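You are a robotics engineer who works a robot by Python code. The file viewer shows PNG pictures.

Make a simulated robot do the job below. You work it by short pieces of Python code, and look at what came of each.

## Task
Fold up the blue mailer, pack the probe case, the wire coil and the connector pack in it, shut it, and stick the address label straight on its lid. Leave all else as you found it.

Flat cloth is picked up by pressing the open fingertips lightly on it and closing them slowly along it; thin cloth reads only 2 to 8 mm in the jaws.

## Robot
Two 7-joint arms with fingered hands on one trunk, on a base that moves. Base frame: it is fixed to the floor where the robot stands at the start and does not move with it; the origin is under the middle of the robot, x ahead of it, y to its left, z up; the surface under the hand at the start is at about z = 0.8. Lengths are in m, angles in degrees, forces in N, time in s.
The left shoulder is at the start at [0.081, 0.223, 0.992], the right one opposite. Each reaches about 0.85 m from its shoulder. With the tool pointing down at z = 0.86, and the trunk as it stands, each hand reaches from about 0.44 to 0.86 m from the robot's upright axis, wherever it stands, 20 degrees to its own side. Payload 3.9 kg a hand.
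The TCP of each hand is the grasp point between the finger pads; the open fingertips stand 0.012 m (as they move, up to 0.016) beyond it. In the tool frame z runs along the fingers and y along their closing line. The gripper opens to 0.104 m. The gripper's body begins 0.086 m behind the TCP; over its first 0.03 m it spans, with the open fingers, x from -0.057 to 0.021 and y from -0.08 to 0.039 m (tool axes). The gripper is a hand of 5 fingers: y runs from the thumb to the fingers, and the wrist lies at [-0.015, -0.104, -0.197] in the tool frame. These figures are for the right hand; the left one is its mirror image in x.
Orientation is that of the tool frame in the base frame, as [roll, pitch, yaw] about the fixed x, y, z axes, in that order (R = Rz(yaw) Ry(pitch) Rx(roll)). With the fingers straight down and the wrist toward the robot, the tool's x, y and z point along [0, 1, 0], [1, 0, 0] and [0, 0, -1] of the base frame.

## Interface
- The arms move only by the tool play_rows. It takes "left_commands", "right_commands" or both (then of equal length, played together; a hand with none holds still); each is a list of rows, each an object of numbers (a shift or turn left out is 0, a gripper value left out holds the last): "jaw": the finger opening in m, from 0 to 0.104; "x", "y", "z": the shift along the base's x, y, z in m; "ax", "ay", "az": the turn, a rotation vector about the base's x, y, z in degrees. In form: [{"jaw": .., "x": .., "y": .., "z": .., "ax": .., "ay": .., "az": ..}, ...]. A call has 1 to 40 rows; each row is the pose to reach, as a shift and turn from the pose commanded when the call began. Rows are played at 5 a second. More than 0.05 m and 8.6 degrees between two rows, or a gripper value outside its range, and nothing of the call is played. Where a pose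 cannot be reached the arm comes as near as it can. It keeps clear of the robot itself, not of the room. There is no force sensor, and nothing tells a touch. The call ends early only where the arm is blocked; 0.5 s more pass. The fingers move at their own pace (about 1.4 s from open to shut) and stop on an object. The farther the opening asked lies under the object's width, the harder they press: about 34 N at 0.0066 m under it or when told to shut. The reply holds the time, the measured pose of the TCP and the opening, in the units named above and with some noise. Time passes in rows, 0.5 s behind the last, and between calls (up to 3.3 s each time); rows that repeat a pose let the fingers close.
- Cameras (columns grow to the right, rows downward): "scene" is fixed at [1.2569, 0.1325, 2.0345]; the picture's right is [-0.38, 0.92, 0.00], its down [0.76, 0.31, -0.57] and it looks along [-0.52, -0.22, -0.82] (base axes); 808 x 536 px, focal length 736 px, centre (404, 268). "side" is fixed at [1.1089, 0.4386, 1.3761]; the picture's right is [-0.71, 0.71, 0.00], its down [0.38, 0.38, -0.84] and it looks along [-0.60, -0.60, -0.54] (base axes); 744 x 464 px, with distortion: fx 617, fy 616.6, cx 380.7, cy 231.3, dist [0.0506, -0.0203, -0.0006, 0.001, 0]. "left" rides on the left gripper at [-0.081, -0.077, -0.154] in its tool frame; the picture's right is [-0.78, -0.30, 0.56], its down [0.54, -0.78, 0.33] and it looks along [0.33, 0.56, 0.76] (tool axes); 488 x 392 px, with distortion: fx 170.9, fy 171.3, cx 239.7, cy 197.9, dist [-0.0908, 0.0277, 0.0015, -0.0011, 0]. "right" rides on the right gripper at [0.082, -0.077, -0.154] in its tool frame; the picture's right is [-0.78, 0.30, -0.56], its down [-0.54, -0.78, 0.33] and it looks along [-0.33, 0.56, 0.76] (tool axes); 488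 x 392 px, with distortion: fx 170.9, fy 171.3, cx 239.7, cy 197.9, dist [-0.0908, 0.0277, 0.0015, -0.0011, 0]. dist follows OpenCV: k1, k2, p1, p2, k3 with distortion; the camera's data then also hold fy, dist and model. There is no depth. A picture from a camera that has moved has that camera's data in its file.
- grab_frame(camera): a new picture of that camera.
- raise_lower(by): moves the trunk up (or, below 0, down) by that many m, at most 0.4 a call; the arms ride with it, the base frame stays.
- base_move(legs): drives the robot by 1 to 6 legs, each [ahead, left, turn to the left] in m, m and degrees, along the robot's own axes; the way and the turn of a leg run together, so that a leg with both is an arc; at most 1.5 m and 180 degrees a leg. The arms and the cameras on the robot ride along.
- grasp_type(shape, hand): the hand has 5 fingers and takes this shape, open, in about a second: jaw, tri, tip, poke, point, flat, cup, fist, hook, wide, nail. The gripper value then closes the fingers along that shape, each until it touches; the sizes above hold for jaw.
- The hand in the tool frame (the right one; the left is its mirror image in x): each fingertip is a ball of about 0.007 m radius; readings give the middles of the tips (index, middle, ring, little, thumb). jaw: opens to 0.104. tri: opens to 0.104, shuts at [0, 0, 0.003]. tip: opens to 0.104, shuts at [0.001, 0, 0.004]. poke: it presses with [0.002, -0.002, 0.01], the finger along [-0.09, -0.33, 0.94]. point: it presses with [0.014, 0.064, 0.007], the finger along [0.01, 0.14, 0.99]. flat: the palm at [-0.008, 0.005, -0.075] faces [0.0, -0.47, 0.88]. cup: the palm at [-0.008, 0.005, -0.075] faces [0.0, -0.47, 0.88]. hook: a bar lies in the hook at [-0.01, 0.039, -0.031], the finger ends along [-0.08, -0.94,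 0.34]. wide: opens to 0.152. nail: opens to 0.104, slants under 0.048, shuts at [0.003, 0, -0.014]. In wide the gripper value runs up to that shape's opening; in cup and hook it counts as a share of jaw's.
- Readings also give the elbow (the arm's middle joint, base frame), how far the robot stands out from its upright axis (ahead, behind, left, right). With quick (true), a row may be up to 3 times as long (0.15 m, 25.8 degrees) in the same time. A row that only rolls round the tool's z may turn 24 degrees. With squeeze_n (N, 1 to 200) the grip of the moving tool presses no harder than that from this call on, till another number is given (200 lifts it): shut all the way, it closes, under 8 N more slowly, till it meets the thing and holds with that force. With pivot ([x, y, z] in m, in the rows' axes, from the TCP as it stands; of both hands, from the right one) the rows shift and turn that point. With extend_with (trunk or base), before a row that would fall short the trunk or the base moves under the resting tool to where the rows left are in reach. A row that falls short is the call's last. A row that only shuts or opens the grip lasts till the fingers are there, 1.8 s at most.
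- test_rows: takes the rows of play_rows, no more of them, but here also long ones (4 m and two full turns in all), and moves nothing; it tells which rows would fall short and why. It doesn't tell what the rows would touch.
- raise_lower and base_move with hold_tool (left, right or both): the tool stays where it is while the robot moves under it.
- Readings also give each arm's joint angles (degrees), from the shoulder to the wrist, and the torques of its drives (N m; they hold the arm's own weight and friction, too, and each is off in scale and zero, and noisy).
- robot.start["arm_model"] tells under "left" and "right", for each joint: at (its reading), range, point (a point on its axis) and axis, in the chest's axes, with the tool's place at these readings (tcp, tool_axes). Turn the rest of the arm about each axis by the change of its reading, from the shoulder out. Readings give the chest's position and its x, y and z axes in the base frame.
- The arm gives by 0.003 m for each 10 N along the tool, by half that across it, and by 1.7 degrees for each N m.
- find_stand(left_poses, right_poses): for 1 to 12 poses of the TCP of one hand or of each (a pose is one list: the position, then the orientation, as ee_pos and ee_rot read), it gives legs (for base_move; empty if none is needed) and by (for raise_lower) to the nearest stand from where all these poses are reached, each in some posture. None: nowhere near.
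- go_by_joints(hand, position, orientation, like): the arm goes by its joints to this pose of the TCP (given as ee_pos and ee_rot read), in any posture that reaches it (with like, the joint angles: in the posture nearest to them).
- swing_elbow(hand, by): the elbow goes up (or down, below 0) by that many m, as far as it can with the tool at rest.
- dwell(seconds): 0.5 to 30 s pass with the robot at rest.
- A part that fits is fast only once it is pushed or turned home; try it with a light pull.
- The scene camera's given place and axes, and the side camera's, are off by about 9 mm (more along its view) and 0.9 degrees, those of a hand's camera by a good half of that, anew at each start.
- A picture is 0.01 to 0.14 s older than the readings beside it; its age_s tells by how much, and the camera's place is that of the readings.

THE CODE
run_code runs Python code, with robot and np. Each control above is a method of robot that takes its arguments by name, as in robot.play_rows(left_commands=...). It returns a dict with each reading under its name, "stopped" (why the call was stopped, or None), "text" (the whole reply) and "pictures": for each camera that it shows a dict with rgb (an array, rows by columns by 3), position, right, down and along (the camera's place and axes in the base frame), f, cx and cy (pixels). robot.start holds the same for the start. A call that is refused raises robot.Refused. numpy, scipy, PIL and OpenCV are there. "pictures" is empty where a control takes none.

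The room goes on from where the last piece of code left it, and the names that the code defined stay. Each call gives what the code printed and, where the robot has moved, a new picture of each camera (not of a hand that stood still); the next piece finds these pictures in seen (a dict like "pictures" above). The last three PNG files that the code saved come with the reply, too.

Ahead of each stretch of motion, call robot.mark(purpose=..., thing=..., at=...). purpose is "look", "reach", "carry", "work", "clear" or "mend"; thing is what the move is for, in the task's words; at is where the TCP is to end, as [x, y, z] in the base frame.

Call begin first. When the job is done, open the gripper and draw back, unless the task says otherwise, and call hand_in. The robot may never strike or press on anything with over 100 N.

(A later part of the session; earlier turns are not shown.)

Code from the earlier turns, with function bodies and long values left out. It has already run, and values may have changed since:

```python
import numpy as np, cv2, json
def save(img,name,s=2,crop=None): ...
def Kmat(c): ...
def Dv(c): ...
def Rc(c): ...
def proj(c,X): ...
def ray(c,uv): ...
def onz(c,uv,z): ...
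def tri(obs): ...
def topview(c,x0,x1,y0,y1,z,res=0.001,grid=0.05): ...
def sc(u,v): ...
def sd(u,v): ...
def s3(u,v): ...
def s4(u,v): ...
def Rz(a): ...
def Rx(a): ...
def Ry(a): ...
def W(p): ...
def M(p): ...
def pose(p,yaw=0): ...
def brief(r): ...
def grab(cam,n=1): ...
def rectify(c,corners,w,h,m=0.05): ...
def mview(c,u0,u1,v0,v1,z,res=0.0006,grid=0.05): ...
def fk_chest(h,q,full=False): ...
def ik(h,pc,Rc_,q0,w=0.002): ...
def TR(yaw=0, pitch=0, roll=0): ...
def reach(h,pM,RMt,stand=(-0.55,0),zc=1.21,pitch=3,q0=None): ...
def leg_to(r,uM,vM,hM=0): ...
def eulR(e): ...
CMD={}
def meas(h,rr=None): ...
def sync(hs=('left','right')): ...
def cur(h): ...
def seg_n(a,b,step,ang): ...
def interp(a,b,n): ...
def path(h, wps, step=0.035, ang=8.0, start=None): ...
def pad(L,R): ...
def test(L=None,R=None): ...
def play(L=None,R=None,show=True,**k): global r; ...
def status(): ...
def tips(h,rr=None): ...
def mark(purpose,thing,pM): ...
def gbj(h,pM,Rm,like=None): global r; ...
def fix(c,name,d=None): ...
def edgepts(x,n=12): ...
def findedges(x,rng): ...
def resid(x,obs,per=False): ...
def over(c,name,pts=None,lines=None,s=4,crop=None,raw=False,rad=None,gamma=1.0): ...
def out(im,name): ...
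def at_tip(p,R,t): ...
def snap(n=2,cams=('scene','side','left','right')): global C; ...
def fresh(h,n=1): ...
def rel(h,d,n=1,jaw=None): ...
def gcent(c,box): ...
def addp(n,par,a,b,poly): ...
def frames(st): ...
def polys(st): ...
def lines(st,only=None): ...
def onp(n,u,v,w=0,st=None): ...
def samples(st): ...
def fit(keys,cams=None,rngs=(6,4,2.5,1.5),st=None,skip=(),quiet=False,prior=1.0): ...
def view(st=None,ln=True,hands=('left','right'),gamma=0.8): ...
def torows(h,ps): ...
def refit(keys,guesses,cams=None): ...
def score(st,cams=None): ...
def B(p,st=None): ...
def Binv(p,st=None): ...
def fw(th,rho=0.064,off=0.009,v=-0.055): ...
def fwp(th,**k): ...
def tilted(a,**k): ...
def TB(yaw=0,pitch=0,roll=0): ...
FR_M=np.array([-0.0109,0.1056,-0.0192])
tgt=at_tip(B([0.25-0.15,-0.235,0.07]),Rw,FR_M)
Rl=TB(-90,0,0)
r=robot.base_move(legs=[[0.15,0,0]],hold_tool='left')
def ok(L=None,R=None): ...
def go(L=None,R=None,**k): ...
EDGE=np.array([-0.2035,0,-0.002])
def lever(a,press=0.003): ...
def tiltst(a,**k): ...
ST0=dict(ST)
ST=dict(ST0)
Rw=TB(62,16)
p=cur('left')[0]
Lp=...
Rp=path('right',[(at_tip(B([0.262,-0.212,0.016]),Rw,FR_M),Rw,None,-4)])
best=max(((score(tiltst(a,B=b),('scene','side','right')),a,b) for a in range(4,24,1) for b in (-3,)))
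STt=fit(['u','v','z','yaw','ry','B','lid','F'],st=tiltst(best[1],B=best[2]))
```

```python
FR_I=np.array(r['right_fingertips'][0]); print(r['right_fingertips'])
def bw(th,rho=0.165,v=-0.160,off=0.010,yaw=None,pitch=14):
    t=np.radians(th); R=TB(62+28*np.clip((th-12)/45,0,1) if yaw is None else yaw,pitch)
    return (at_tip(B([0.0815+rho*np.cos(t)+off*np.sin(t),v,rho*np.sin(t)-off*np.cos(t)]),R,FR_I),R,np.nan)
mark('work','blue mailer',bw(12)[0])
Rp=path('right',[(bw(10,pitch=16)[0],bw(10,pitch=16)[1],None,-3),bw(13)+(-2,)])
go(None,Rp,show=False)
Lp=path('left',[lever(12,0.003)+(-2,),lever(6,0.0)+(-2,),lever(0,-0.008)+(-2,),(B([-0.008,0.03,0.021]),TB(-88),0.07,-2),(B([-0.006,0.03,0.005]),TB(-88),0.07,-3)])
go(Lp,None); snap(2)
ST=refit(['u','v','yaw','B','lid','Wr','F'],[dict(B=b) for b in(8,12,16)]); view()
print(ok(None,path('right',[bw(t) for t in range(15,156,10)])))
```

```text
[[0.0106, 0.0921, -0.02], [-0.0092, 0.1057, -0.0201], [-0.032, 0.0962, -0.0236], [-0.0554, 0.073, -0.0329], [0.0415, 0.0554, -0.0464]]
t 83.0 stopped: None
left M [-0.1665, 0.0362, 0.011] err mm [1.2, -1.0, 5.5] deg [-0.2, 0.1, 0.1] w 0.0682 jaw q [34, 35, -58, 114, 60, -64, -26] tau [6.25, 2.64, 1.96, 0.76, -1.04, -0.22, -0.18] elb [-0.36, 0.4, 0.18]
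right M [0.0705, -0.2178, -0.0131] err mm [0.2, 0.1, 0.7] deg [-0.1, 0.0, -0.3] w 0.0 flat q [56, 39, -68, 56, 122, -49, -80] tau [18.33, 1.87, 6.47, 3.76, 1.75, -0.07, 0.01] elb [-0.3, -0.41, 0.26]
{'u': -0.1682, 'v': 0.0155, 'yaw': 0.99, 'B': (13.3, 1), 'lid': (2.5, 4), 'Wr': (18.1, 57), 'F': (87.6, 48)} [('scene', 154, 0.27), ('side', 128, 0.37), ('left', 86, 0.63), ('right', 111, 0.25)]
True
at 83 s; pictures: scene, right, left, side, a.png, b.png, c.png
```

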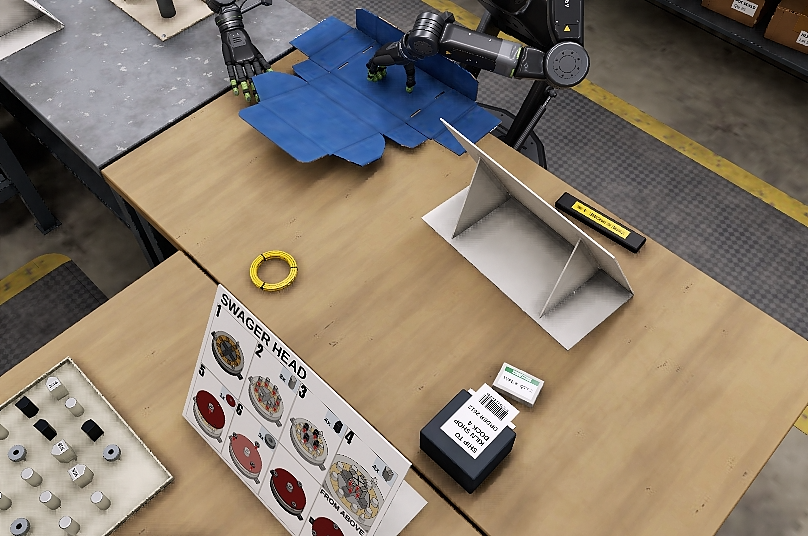

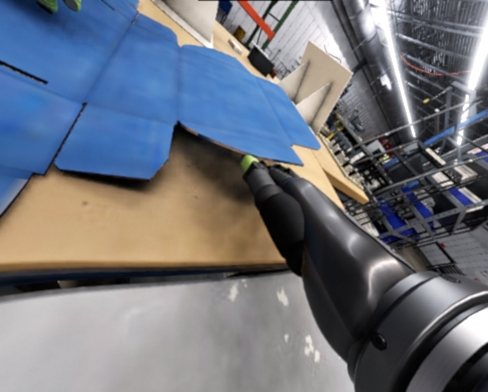

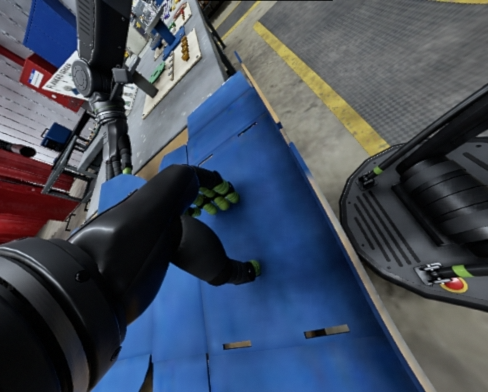

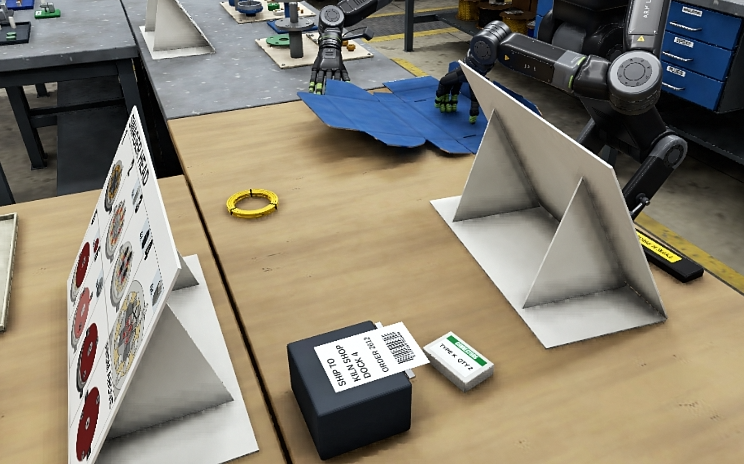

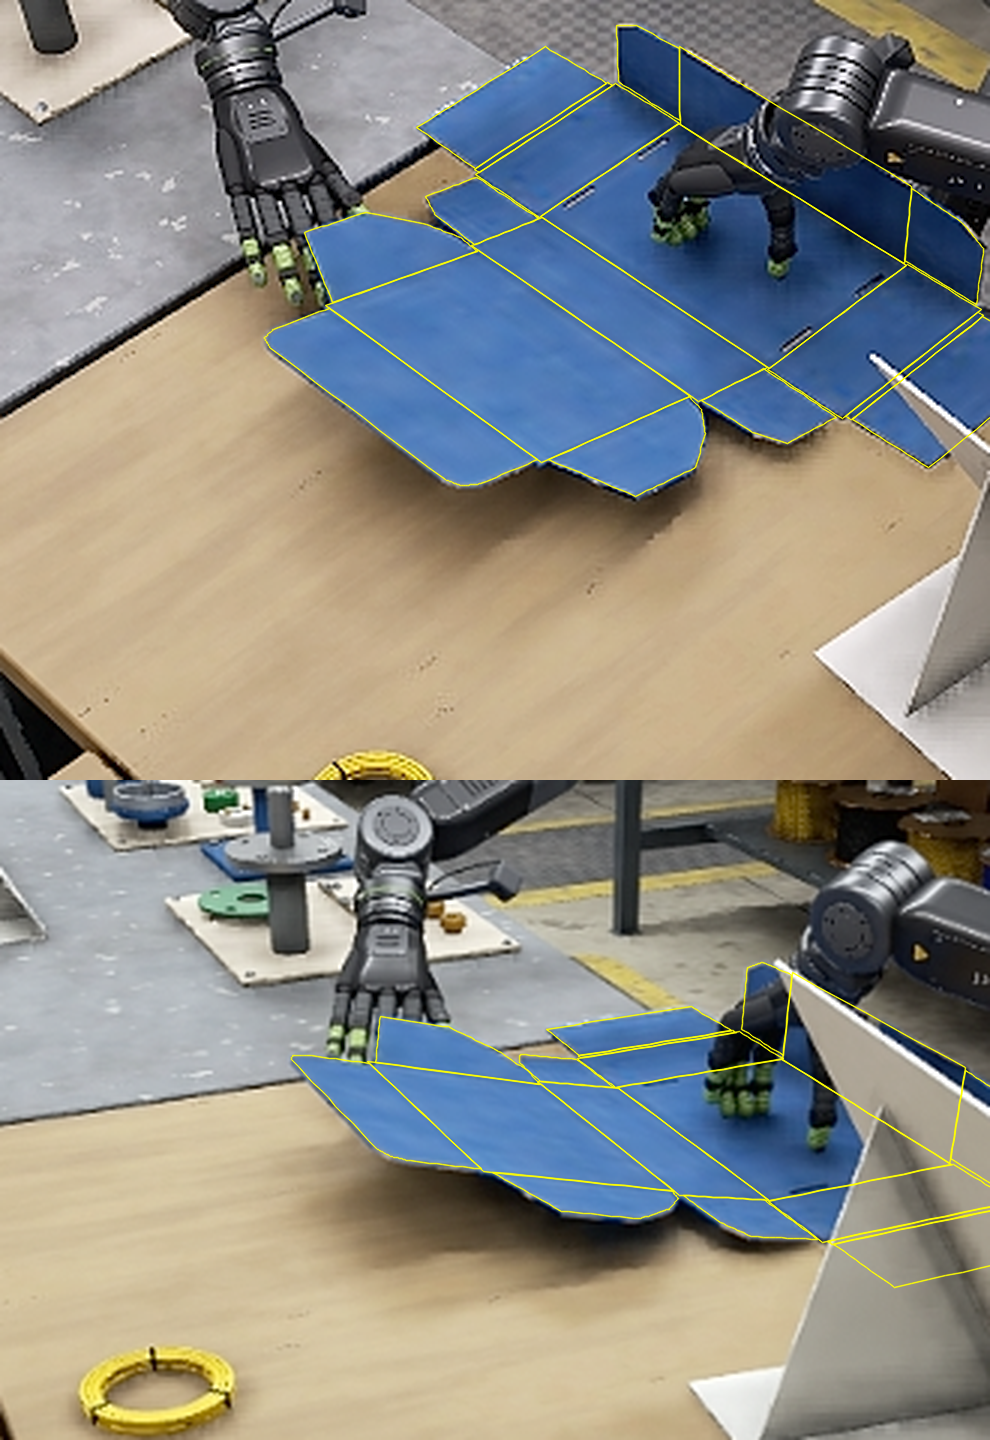

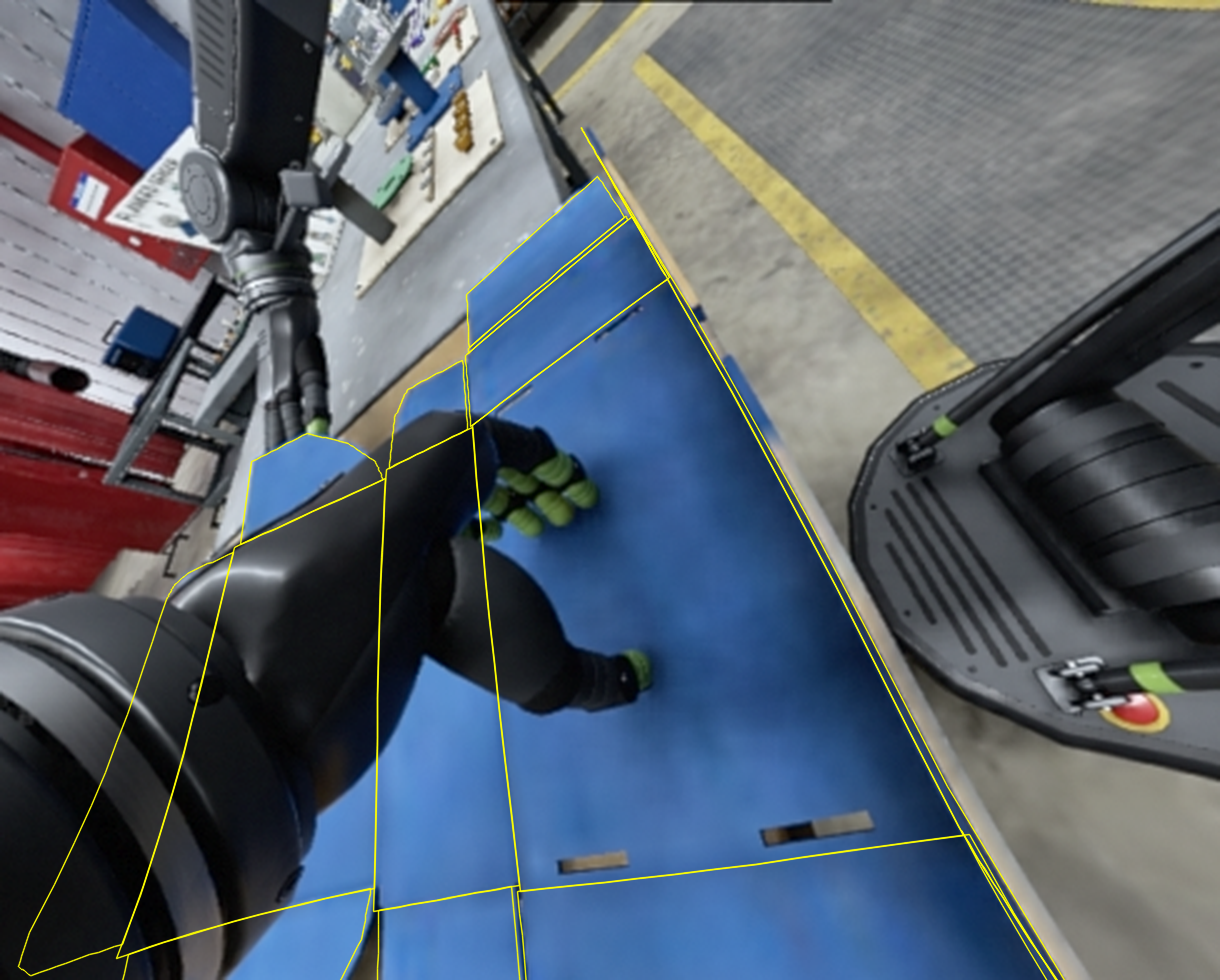

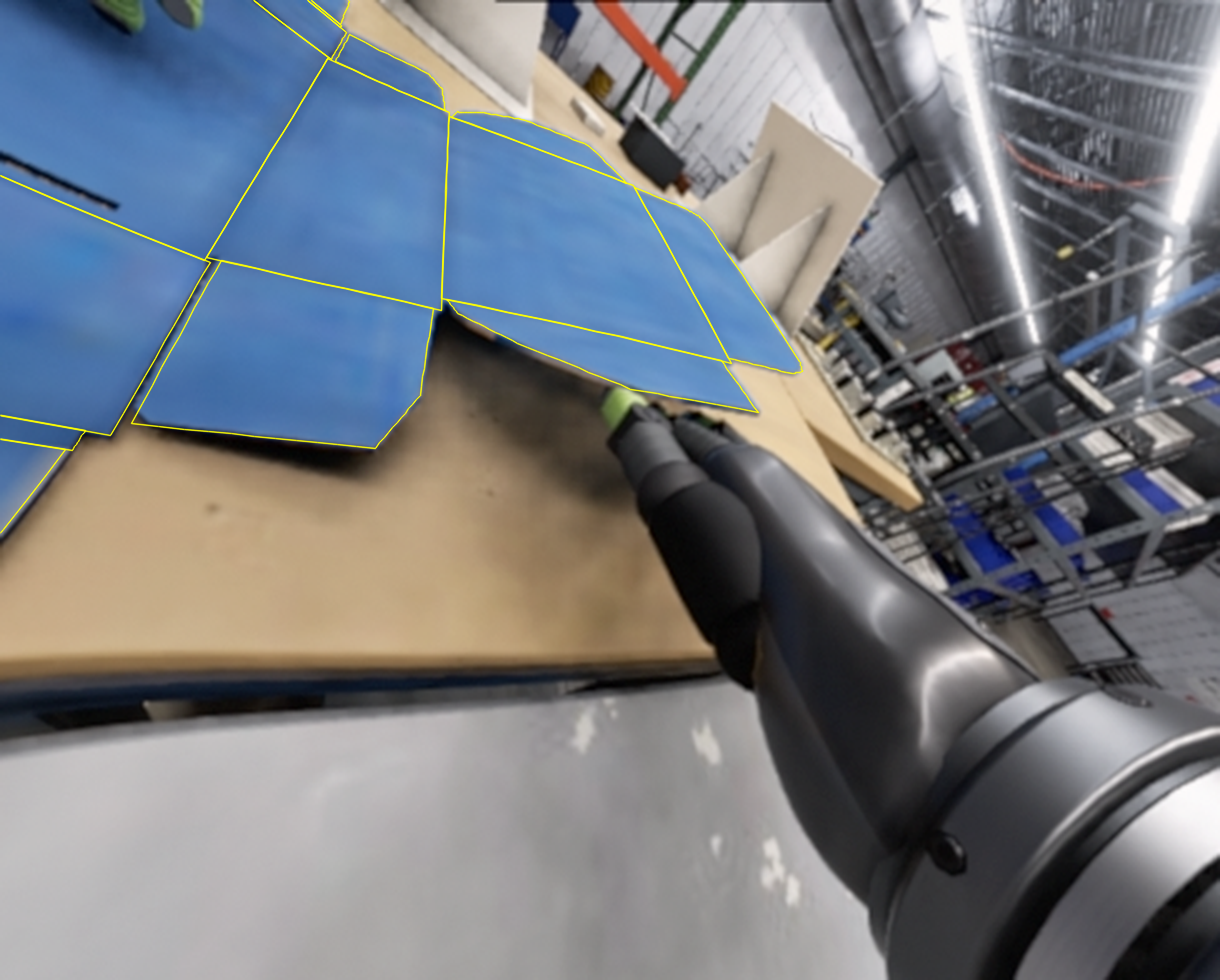

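```python
FR_T=np.array([0.0415,0.0554,-0.0464]); print(Binv(tips('right')))
def bw(th,rho=0.135,v=-0.124,off=0.011,yaw=None,pitch=20):
    t=np.radians(th); R=TB(70+22*np.clip((th-20)/30,0,1) if yaw is None else yaw,pitch)
    return (at_tip(B([0.0815+rho*np.cos(t)+off*np.sin(t),v,rho*np.sin(t)-off*np.cos(t)]),R,FR_T),R,np.nan)
mark('work','blue mailer',bw(100)[0])
Rp=path('right',[bw(21,v=-0.16)+(-3,),bw(22)+(-3,)]+[bw(t) for t in (30,38,46,54,62)])
go(None,Rp); snap(2)
ST=refit(['u','v','yaw','B','lid','Wr'],[dict(B=b,Wr=5,lid=l) for b in(45,50,55,60) for l in(3,8,14)]); view()
```

```text
[[ 0.25968868 -0.15492947  0.02883504]
 [ 0.28435504 -0.15267393  0.03130351]
 [ 0.30076308 -0.17143219  0.03241885]
 [ 0.31010833 -0.20249163  0.03611443]
 [ 0.21774592 -0.18073568  0.04554655]]
right hand would fall short: row 8, 9 (row 8: the arm is stretched; short by 0.015 m and 5.0 degrees; another posture of the arm reaches the last pose; with extend_with the robot looks for a place from which the rows are in reach) []
Traceback (most recent call last):
  File "code46", line 8, in <module>
    go(None,Rp); snap(2)
    ~~^^^^^^^^^
  File "code43", line 11, in go
    if not ok(L,R): raise RuntimeError('not in reach')
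                    ^^^^^^^^^^^^^^^^^^^^^^^^^^^^^^^^^^
RuntimeError: not in reach
at 83 s; pictures: scene, side
```

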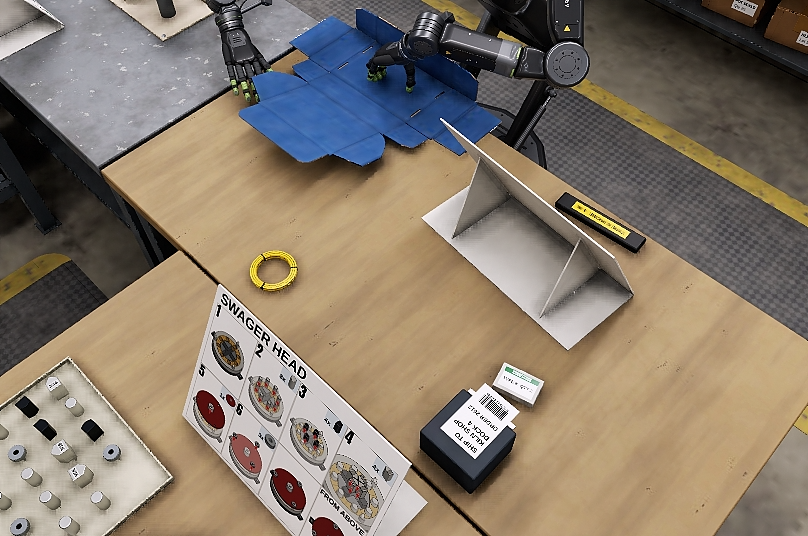

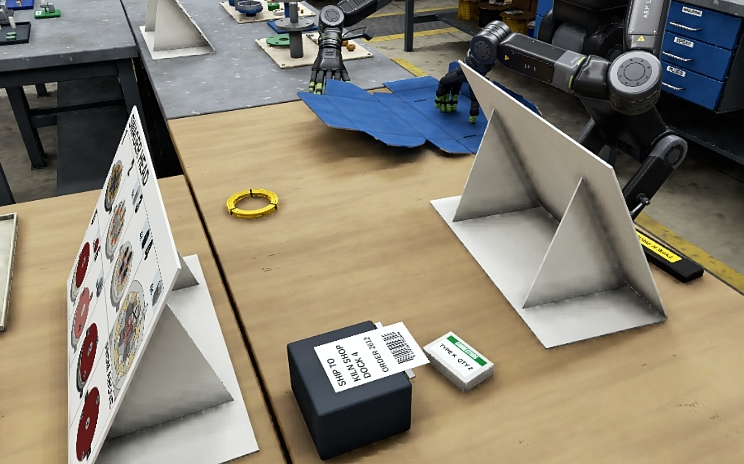

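```python
def bw(th,rho=0.132,v=-0.124,off=0.011,yaw=None,pitch=20):
    t=np.radians(th); R=TB(68+24*np.clip((th-28)/45,0,1) if yaw is None else yaw,pitch)
    return (at_tip(B([0.0815+rho*np.cos(t)+off*np.sin(t),v,rho*np.sin(t)-off*np.cos(t)]),R,FR_T),R,np.nan)
Rp=path('right',[bw(22,v=-0.16)+(-3,),bw(23)+(-3,)]+[bw(t) for t in (30,38,46,54,62)])
go(None,Rp); snap(2)
ST=refit(['u','v','yaw','B','lid','Wr'],[dict(B=b,Wr=5,lid=l) for b in(45,50,55,60) for l in(3,8,14)]); view()
```

```text
t 85.8 stopped: None
left M [-0.1647, 0.0388, 0.011] err mm [3.0, 1.5, 5.5] deg [-0.5, -0.1, 0.4] w 0.0691 jaw q [34, 35, -57, 114, 60, -64, -26] tau [4.87, 3.03, 1.31, 0.76, -0.66, -0.07, -0.29] elb [-0.36, 0.4, 0.18]
right M [0.0272, -0.1444, 0.0499] err mm [0.5, -0.4, 0.6] deg [0.1, 0.2, -0.4] w 0.0 flat q [59, 38, -67, 65, 124, -62, -84] tau [17.17, 0.15, 6.57, 4.47, 2.04, -0.35, -0.11] elb [-0.29, -0.41, 0.27]
{'u': -0.1659, 'v': 0.0162, 'yaw': 1.82, 'B': (61.5, 0), 'lid': (3.9, 10), 'Wr': (6.2, 49)} [('scene', 100, 0.49), ('side', 92, 0.62), ('left', 72, 1.08), ('right', 147, 0.44)]
at 86 s; pictures: scene, right, side, a.png, b.png, c.png
```

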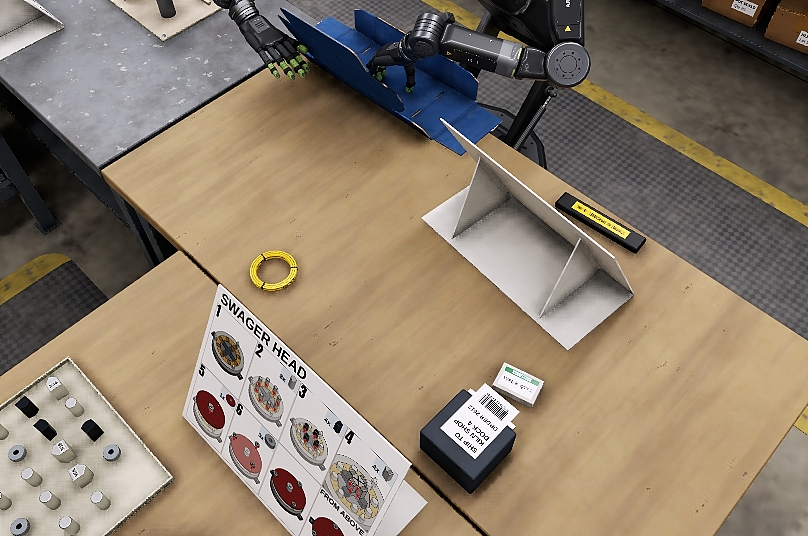

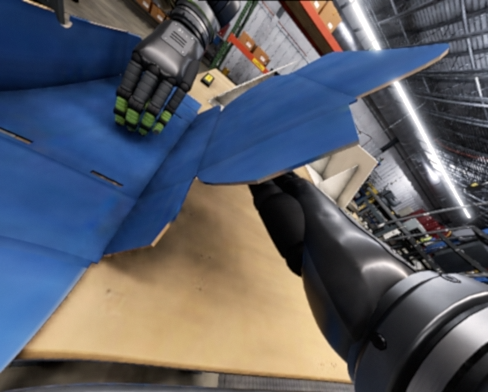

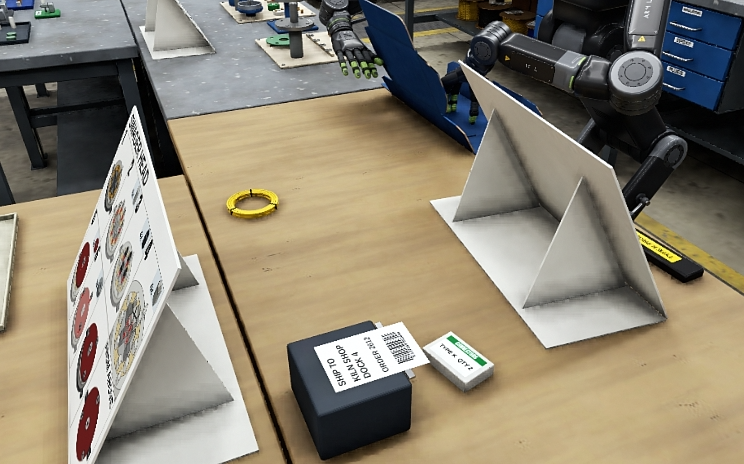

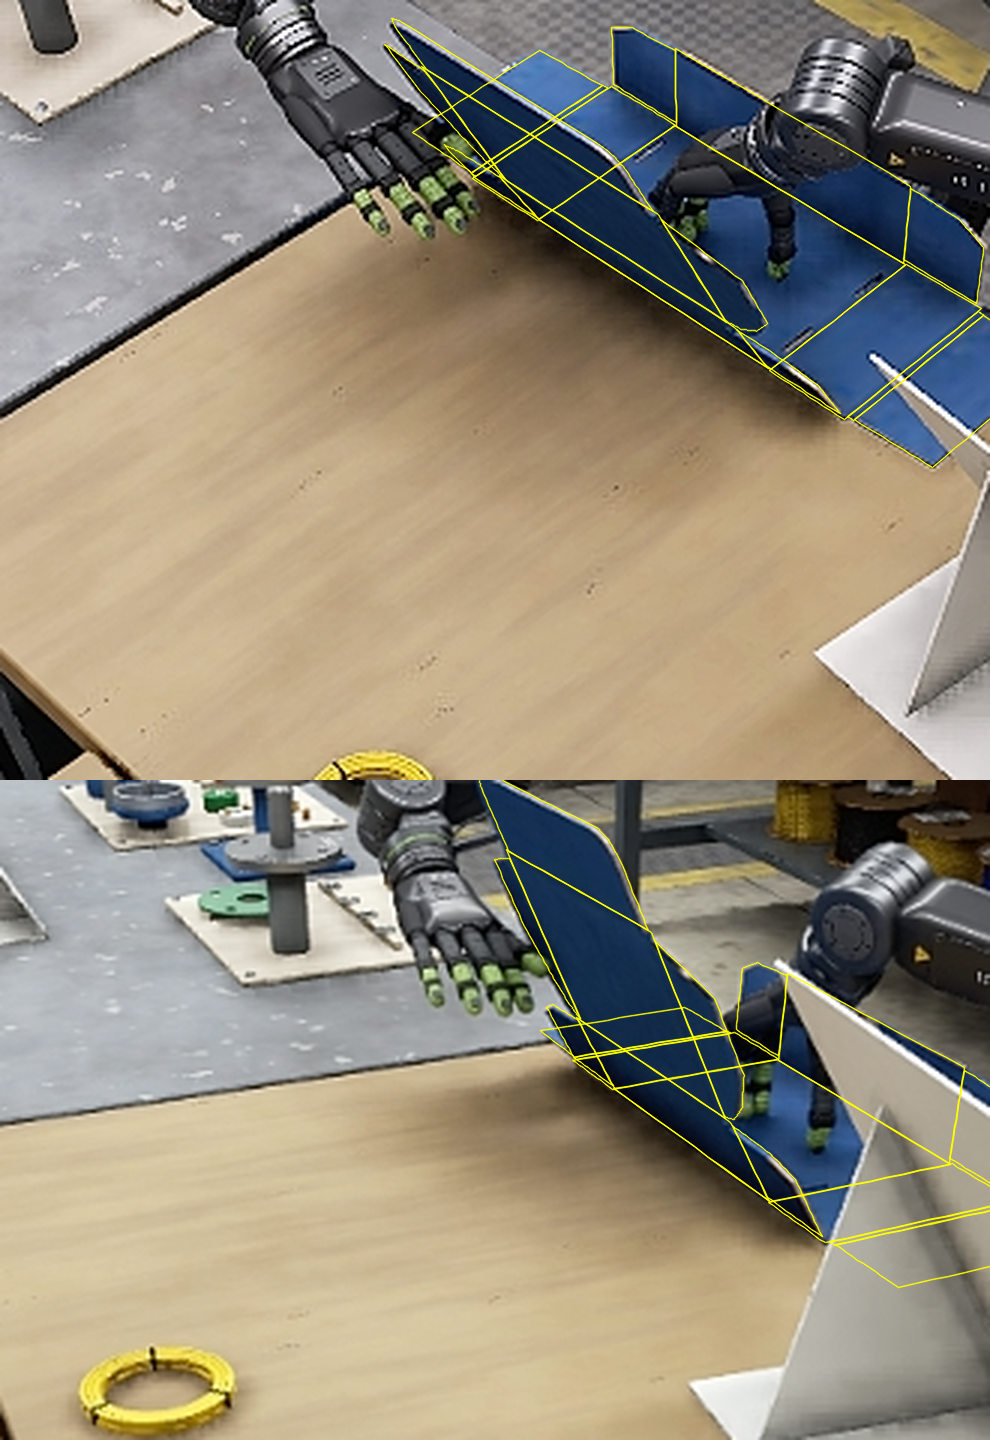

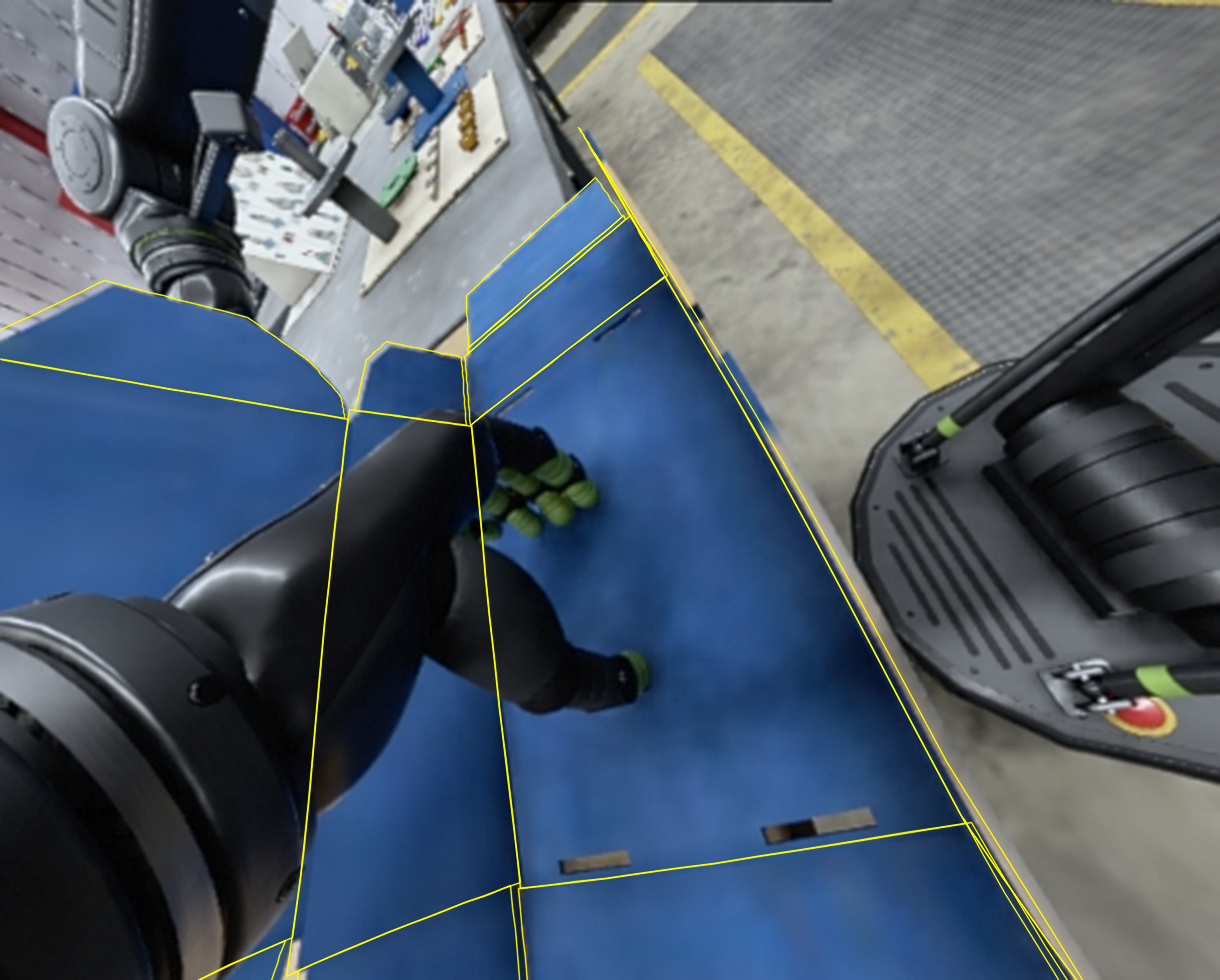

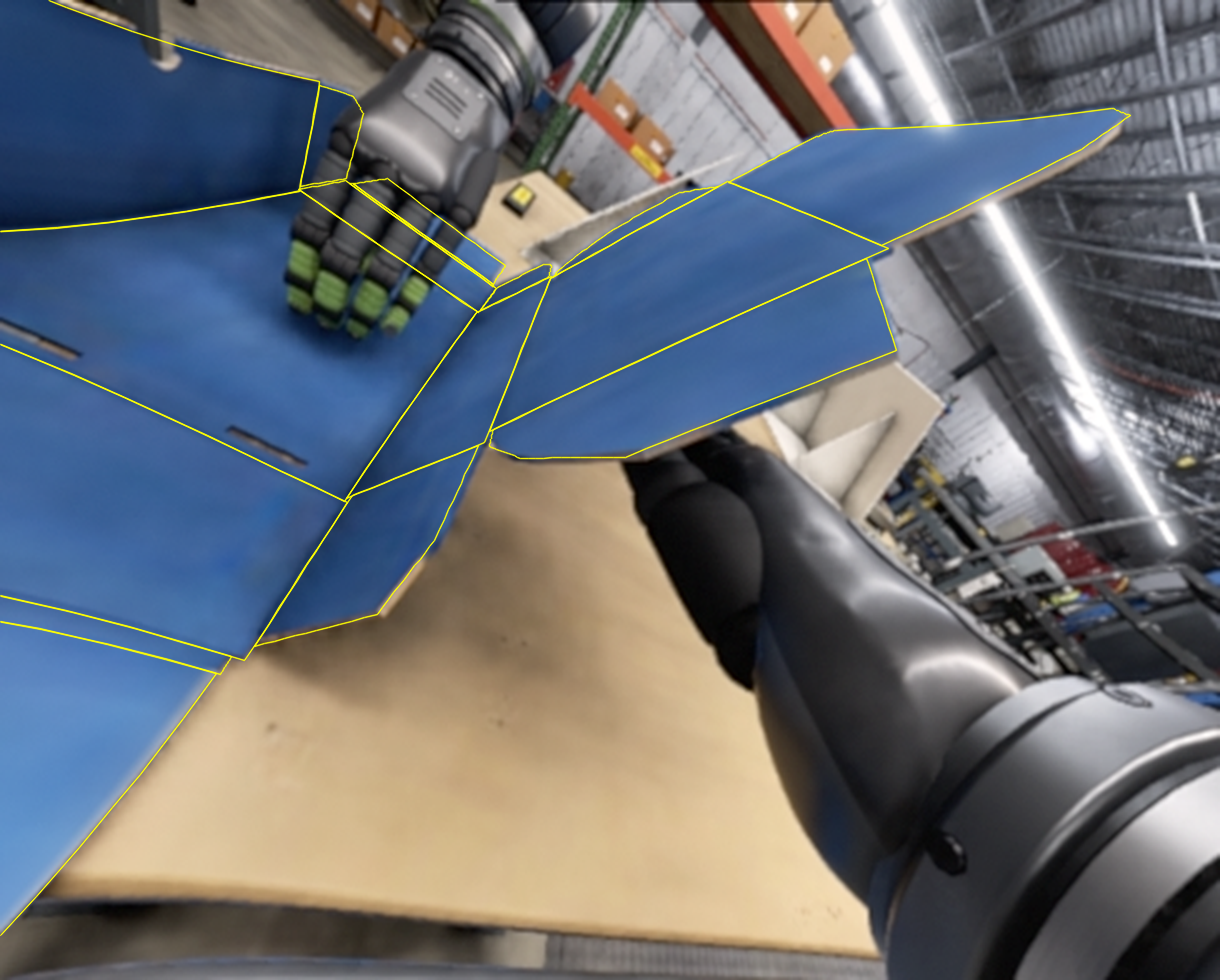

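```python
go(None,path('right',[bw(t) for t in (70,78,86)]+[bw(t) for t in (72,58,48)]),show=False)
mark('reach','blue mailer',B([0.015,0.262,0.005]))
p=cur('left')[0]
Lp=path('left',[(p+[0,0,0.012],None,None,-1),(B([0.0,0.06,0.04]),None,0.06),(B([0.012,0.25,0.04]),TB(-80),0.03),(B([0.015,0.262,0.018]),None,None,-1)])
go(Lp,None); snap(2)
ST=refit(['u','v','yaw','B','lid','Wr','F'],[dict(B=b,Wr=3,lid=l) for b in(45,50,55,60) for l in(0,)]); view()
```

```text
t 90.1 stopped: None
left M [-0.1612, 0.2789, 0.0201] err mm [-1.9, 0.4, 1.6] deg [-0.4, 0.1, -0.1] w 0.0288 jaw q [19, 70, -40, 110, 96, -53, -59] tau [6.12, 8.42, 5.15, 2.7, 0.53, 0.37, 0.09] elb [-0.46, 0.53, 0.3]
right M [0.0488, -0.1435, 0.0262] err mm [-2.1, 1.1, -2.5] deg [0.1, 0.3, -0.5] w 0.0 flat q [57, 36, -66, 60, 124, -57, -84] tau [16.94, 2.17, 6.52, 4.13, 1.38, 0.2, -0.16] elb [-0.29, -0.39, 0.26]
{'u': -0.176, 'v': 0.0194, 'yaw': -1.41, 'B': (42.4, 2), 'lid': (0.9, 12), 'Wr': (4.7, 35), 'F': (89.5, 86)} [('scene', 127, 0.38), ('side', 105, 0.33), ('left', 173, 0.9), ('right', 125, 0.36)]
at 90 s; pictures: scene, right, left, side, a.png, b.png, c.png
```

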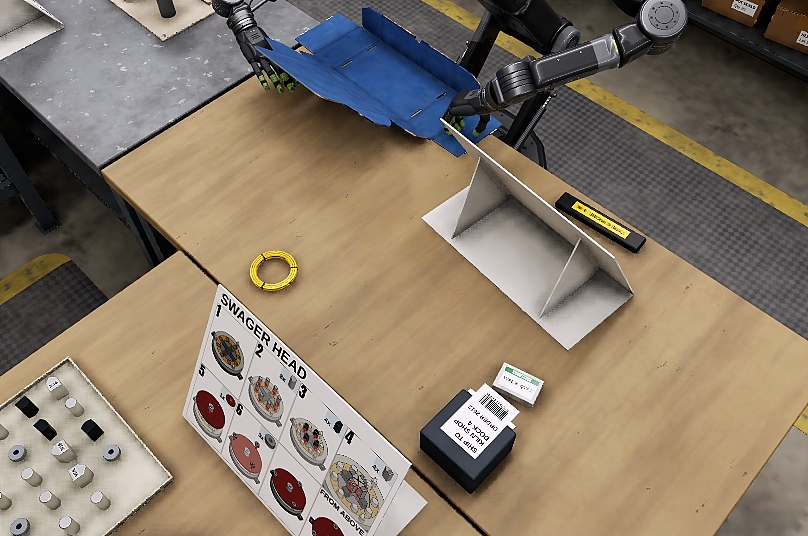

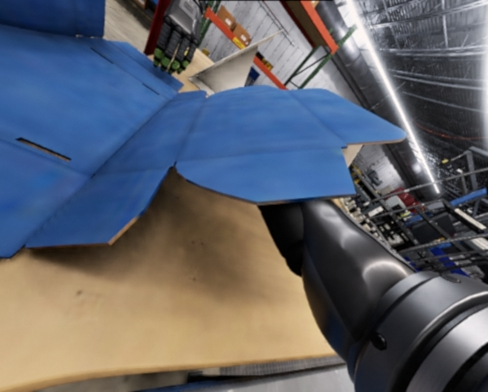

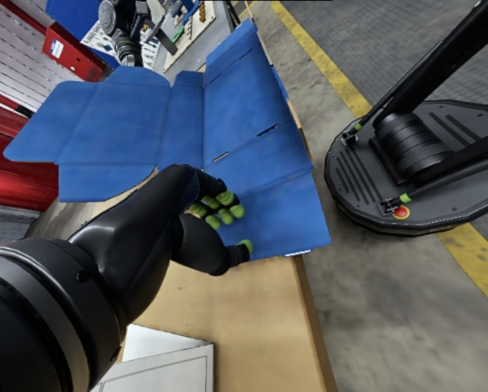

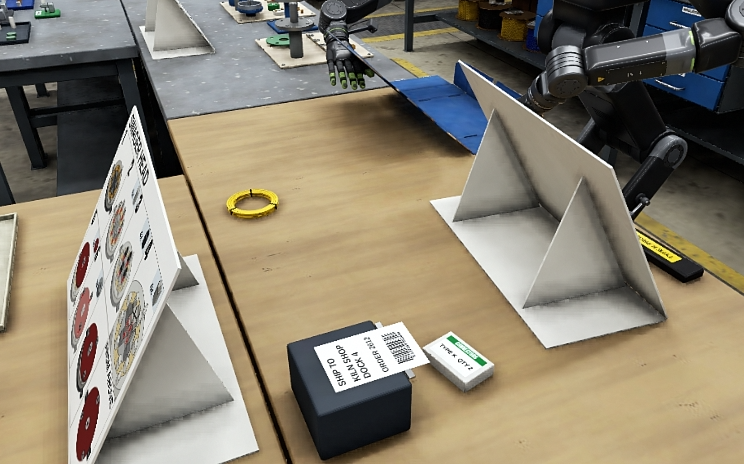

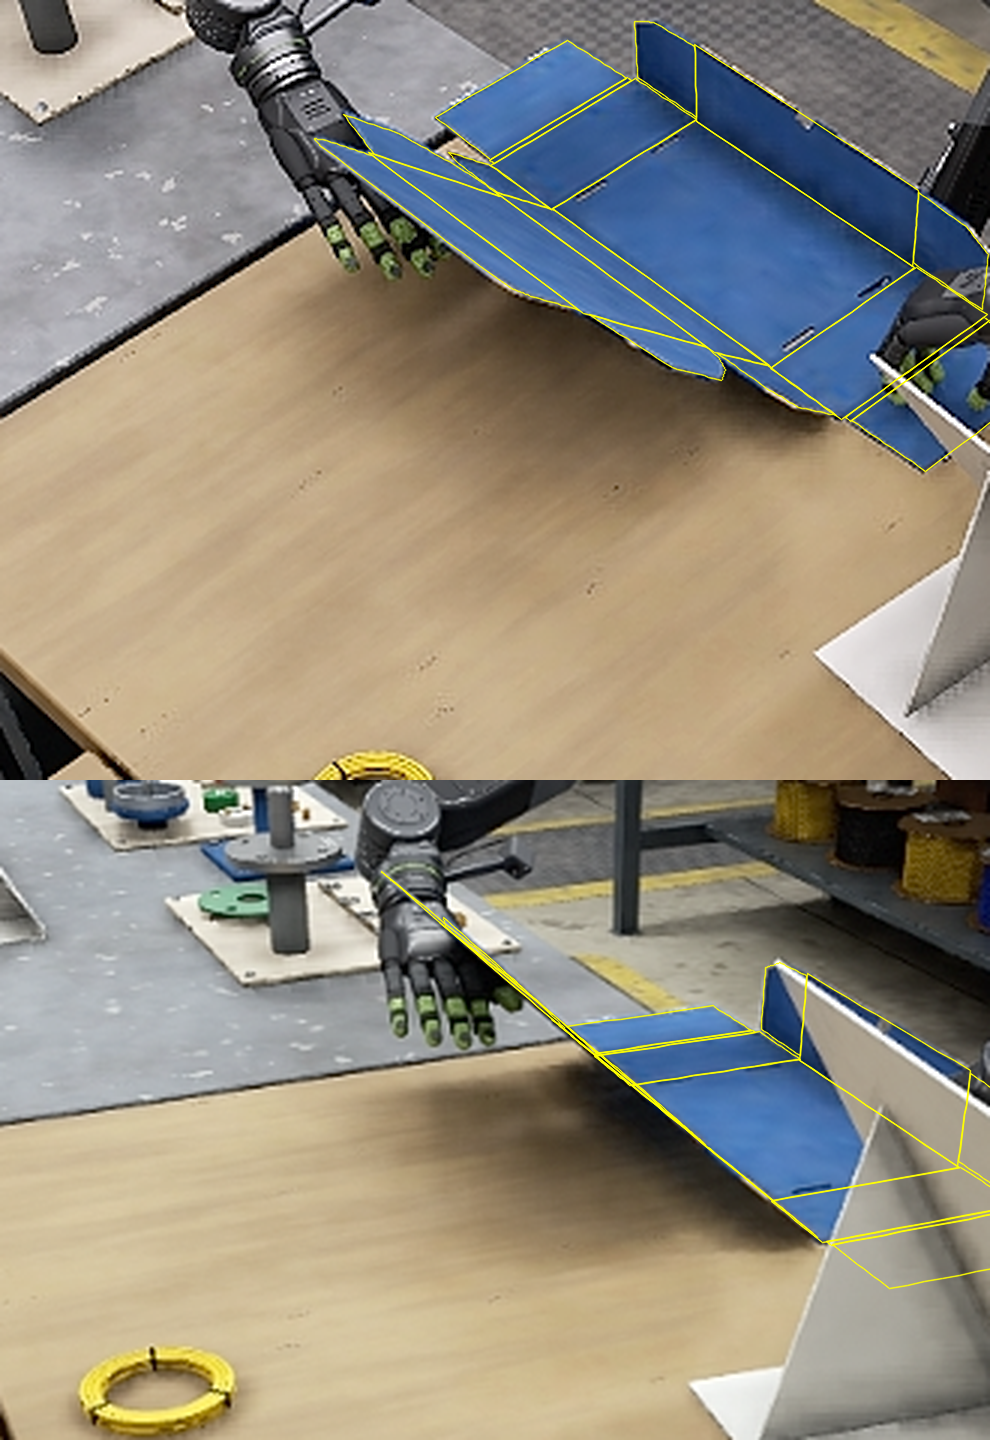

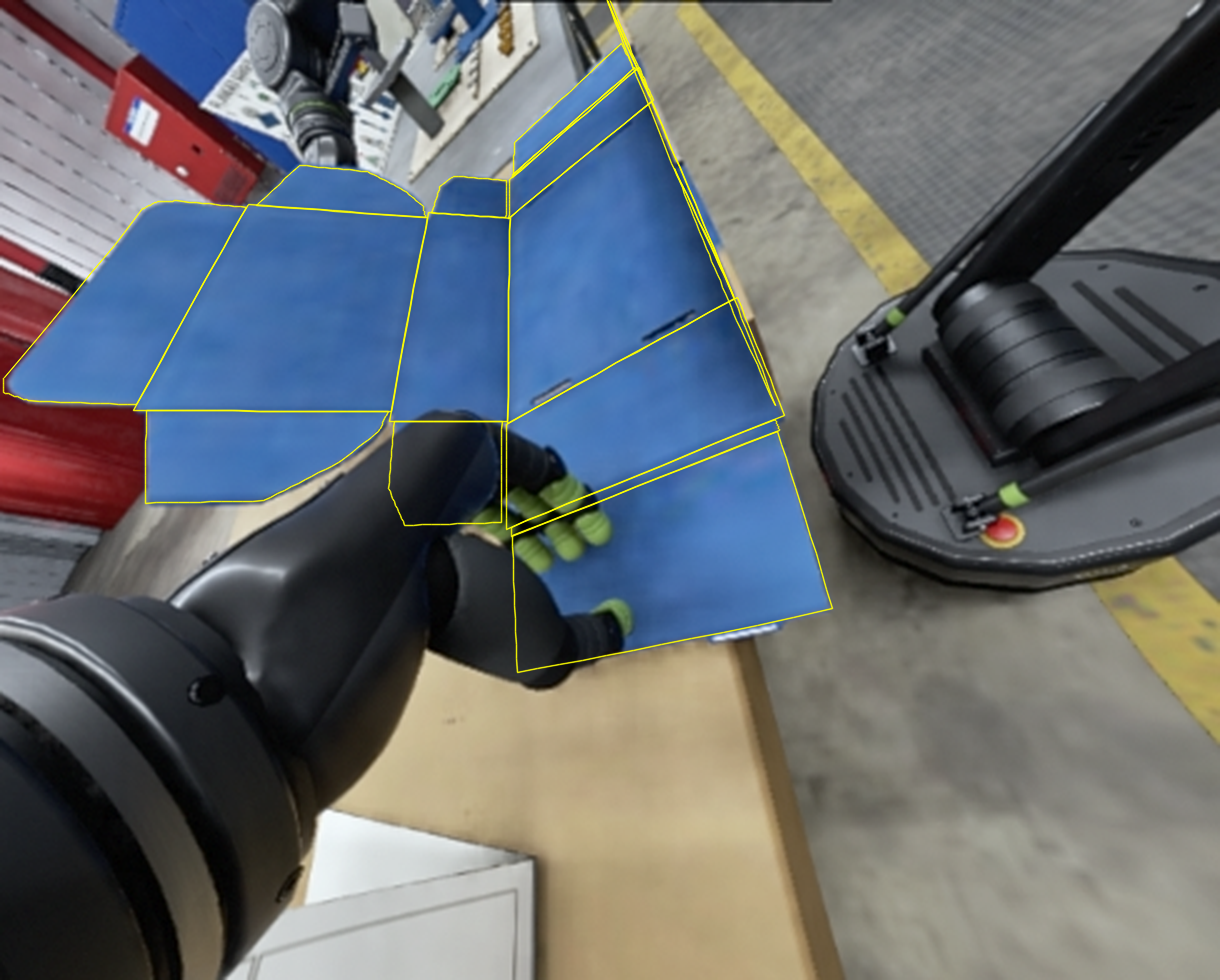

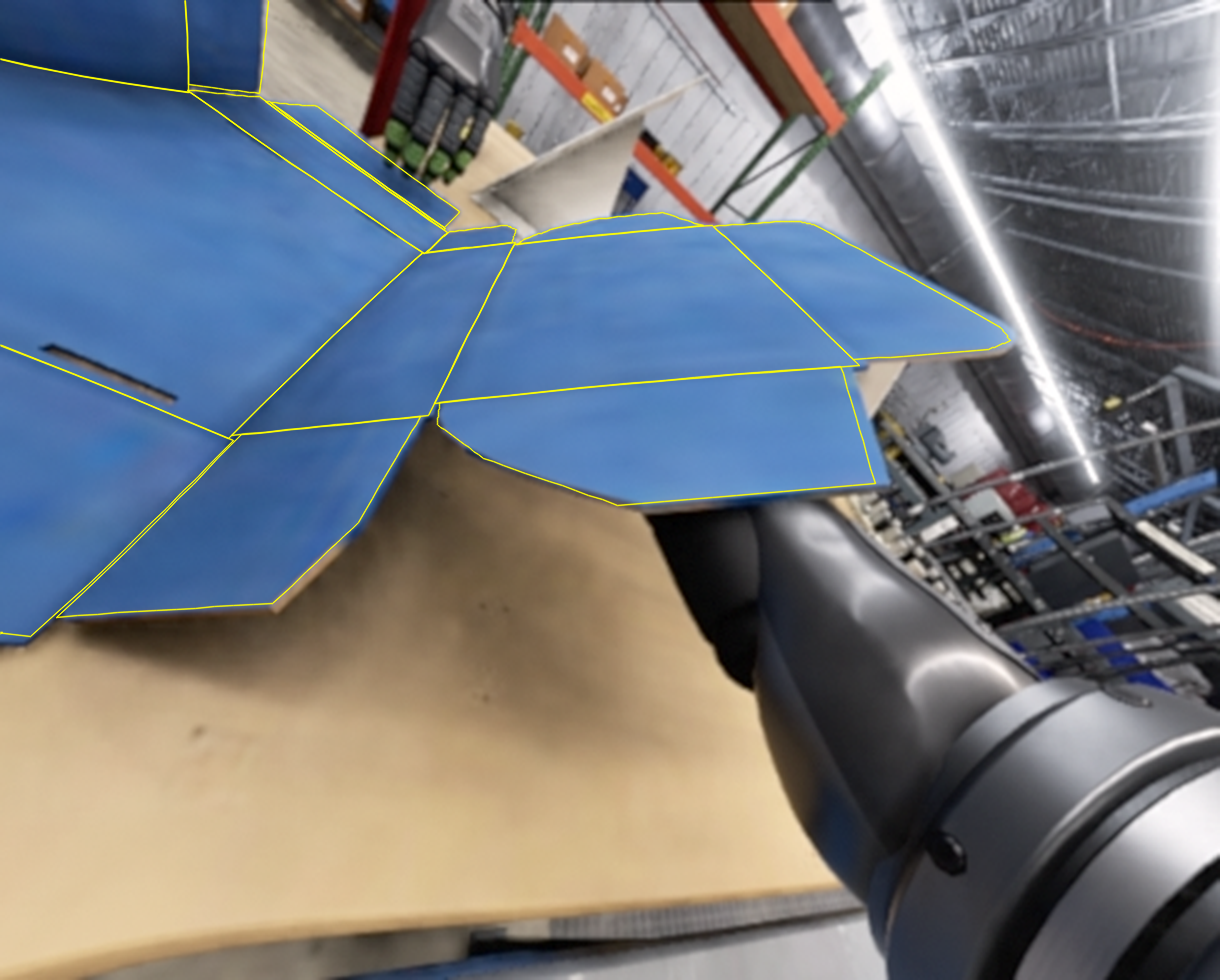

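```python
print(Binv(tips('right')))
Lp=path('left',[(B([0.018,0.256,0.012]),TB(-80),0.03,-2),(B([0.018,0.256,-0.001]),None,None,-3)])
def bw2(th,rho=0.2,yaw=None,pitch=None):
    return bw(th,rho=rho,v=-0.118,yaw=(68+22*np.clip((th-50)/35,0,1)) if yaw is None else yaw,pitch=20-8*np.clip((th-60)/60,0,1))
Rp=path('right',[bw2(42,0.15)+(-5,),bw2(45,0.175),bw2(50,0.195)]+[bw2(t) for t in (58,66,74,82,90,98,105,112)])
mark('work','blue mailer',bw2(145)[0])
go(Lp,Rp); snap(2)
ST=refit(['u','v','yaw','B','lid','Wr'],[dict(B=b,Wr=3,lid=l) for b in(95,100,105,110) for l in(0,5,10)]); view()
```

```text
[[ 0.23067921 -0.07644962  0.07625288]
 [ 0.25190532 -0.06734301  0.08069043]
 [ 0.27293253 -0.08076651  0.08061078]
 [ 0.29063371 -0.10817759  0.08160112]
 [ 0.19389953 -0.11408923  0.08970372]]
t 94.5 stopped: None
left M [-0.1484, 0.2732, 0.0125] err mm [3.3, -1.7, 13.0] deg [-0.2, -0.1, 0.5] w 0.03 jaw q [22, 66, -40, 106, 95, -57, -62] tau [0.05, 8.35, -0.97, -2.78, -3.11, -0.38, -0.68] elb [-0.45, 0.52, 0.28]
right M [-0.1215, -0.1462, 0.1318] err mm [0.2, -2.8, -0.5] deg [0.0, -0.1, -0.7] w 0.0 flat q [63, 63, -73, 112, 113, -50, -56] tau [11.8, 3.0, 6.6, 3.06, 1.05, 0.58, -0.11] elb [-0.37, -0.5, 0.33]
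{'u': -0.1789, 'v': 0.0195, 'yaw': -2.93, 'B': (104.8, 95), 'lid': (7.8, 50), 'Wr': (-1.1, 38)} [('scene', 167, 0.33), ('side', 140, 0.43), ('left', 66, 1.28), ('right', 194, 0.43)]
at 94 s; pictures: scene, right, left, side, a.png, b.png, c.png
```

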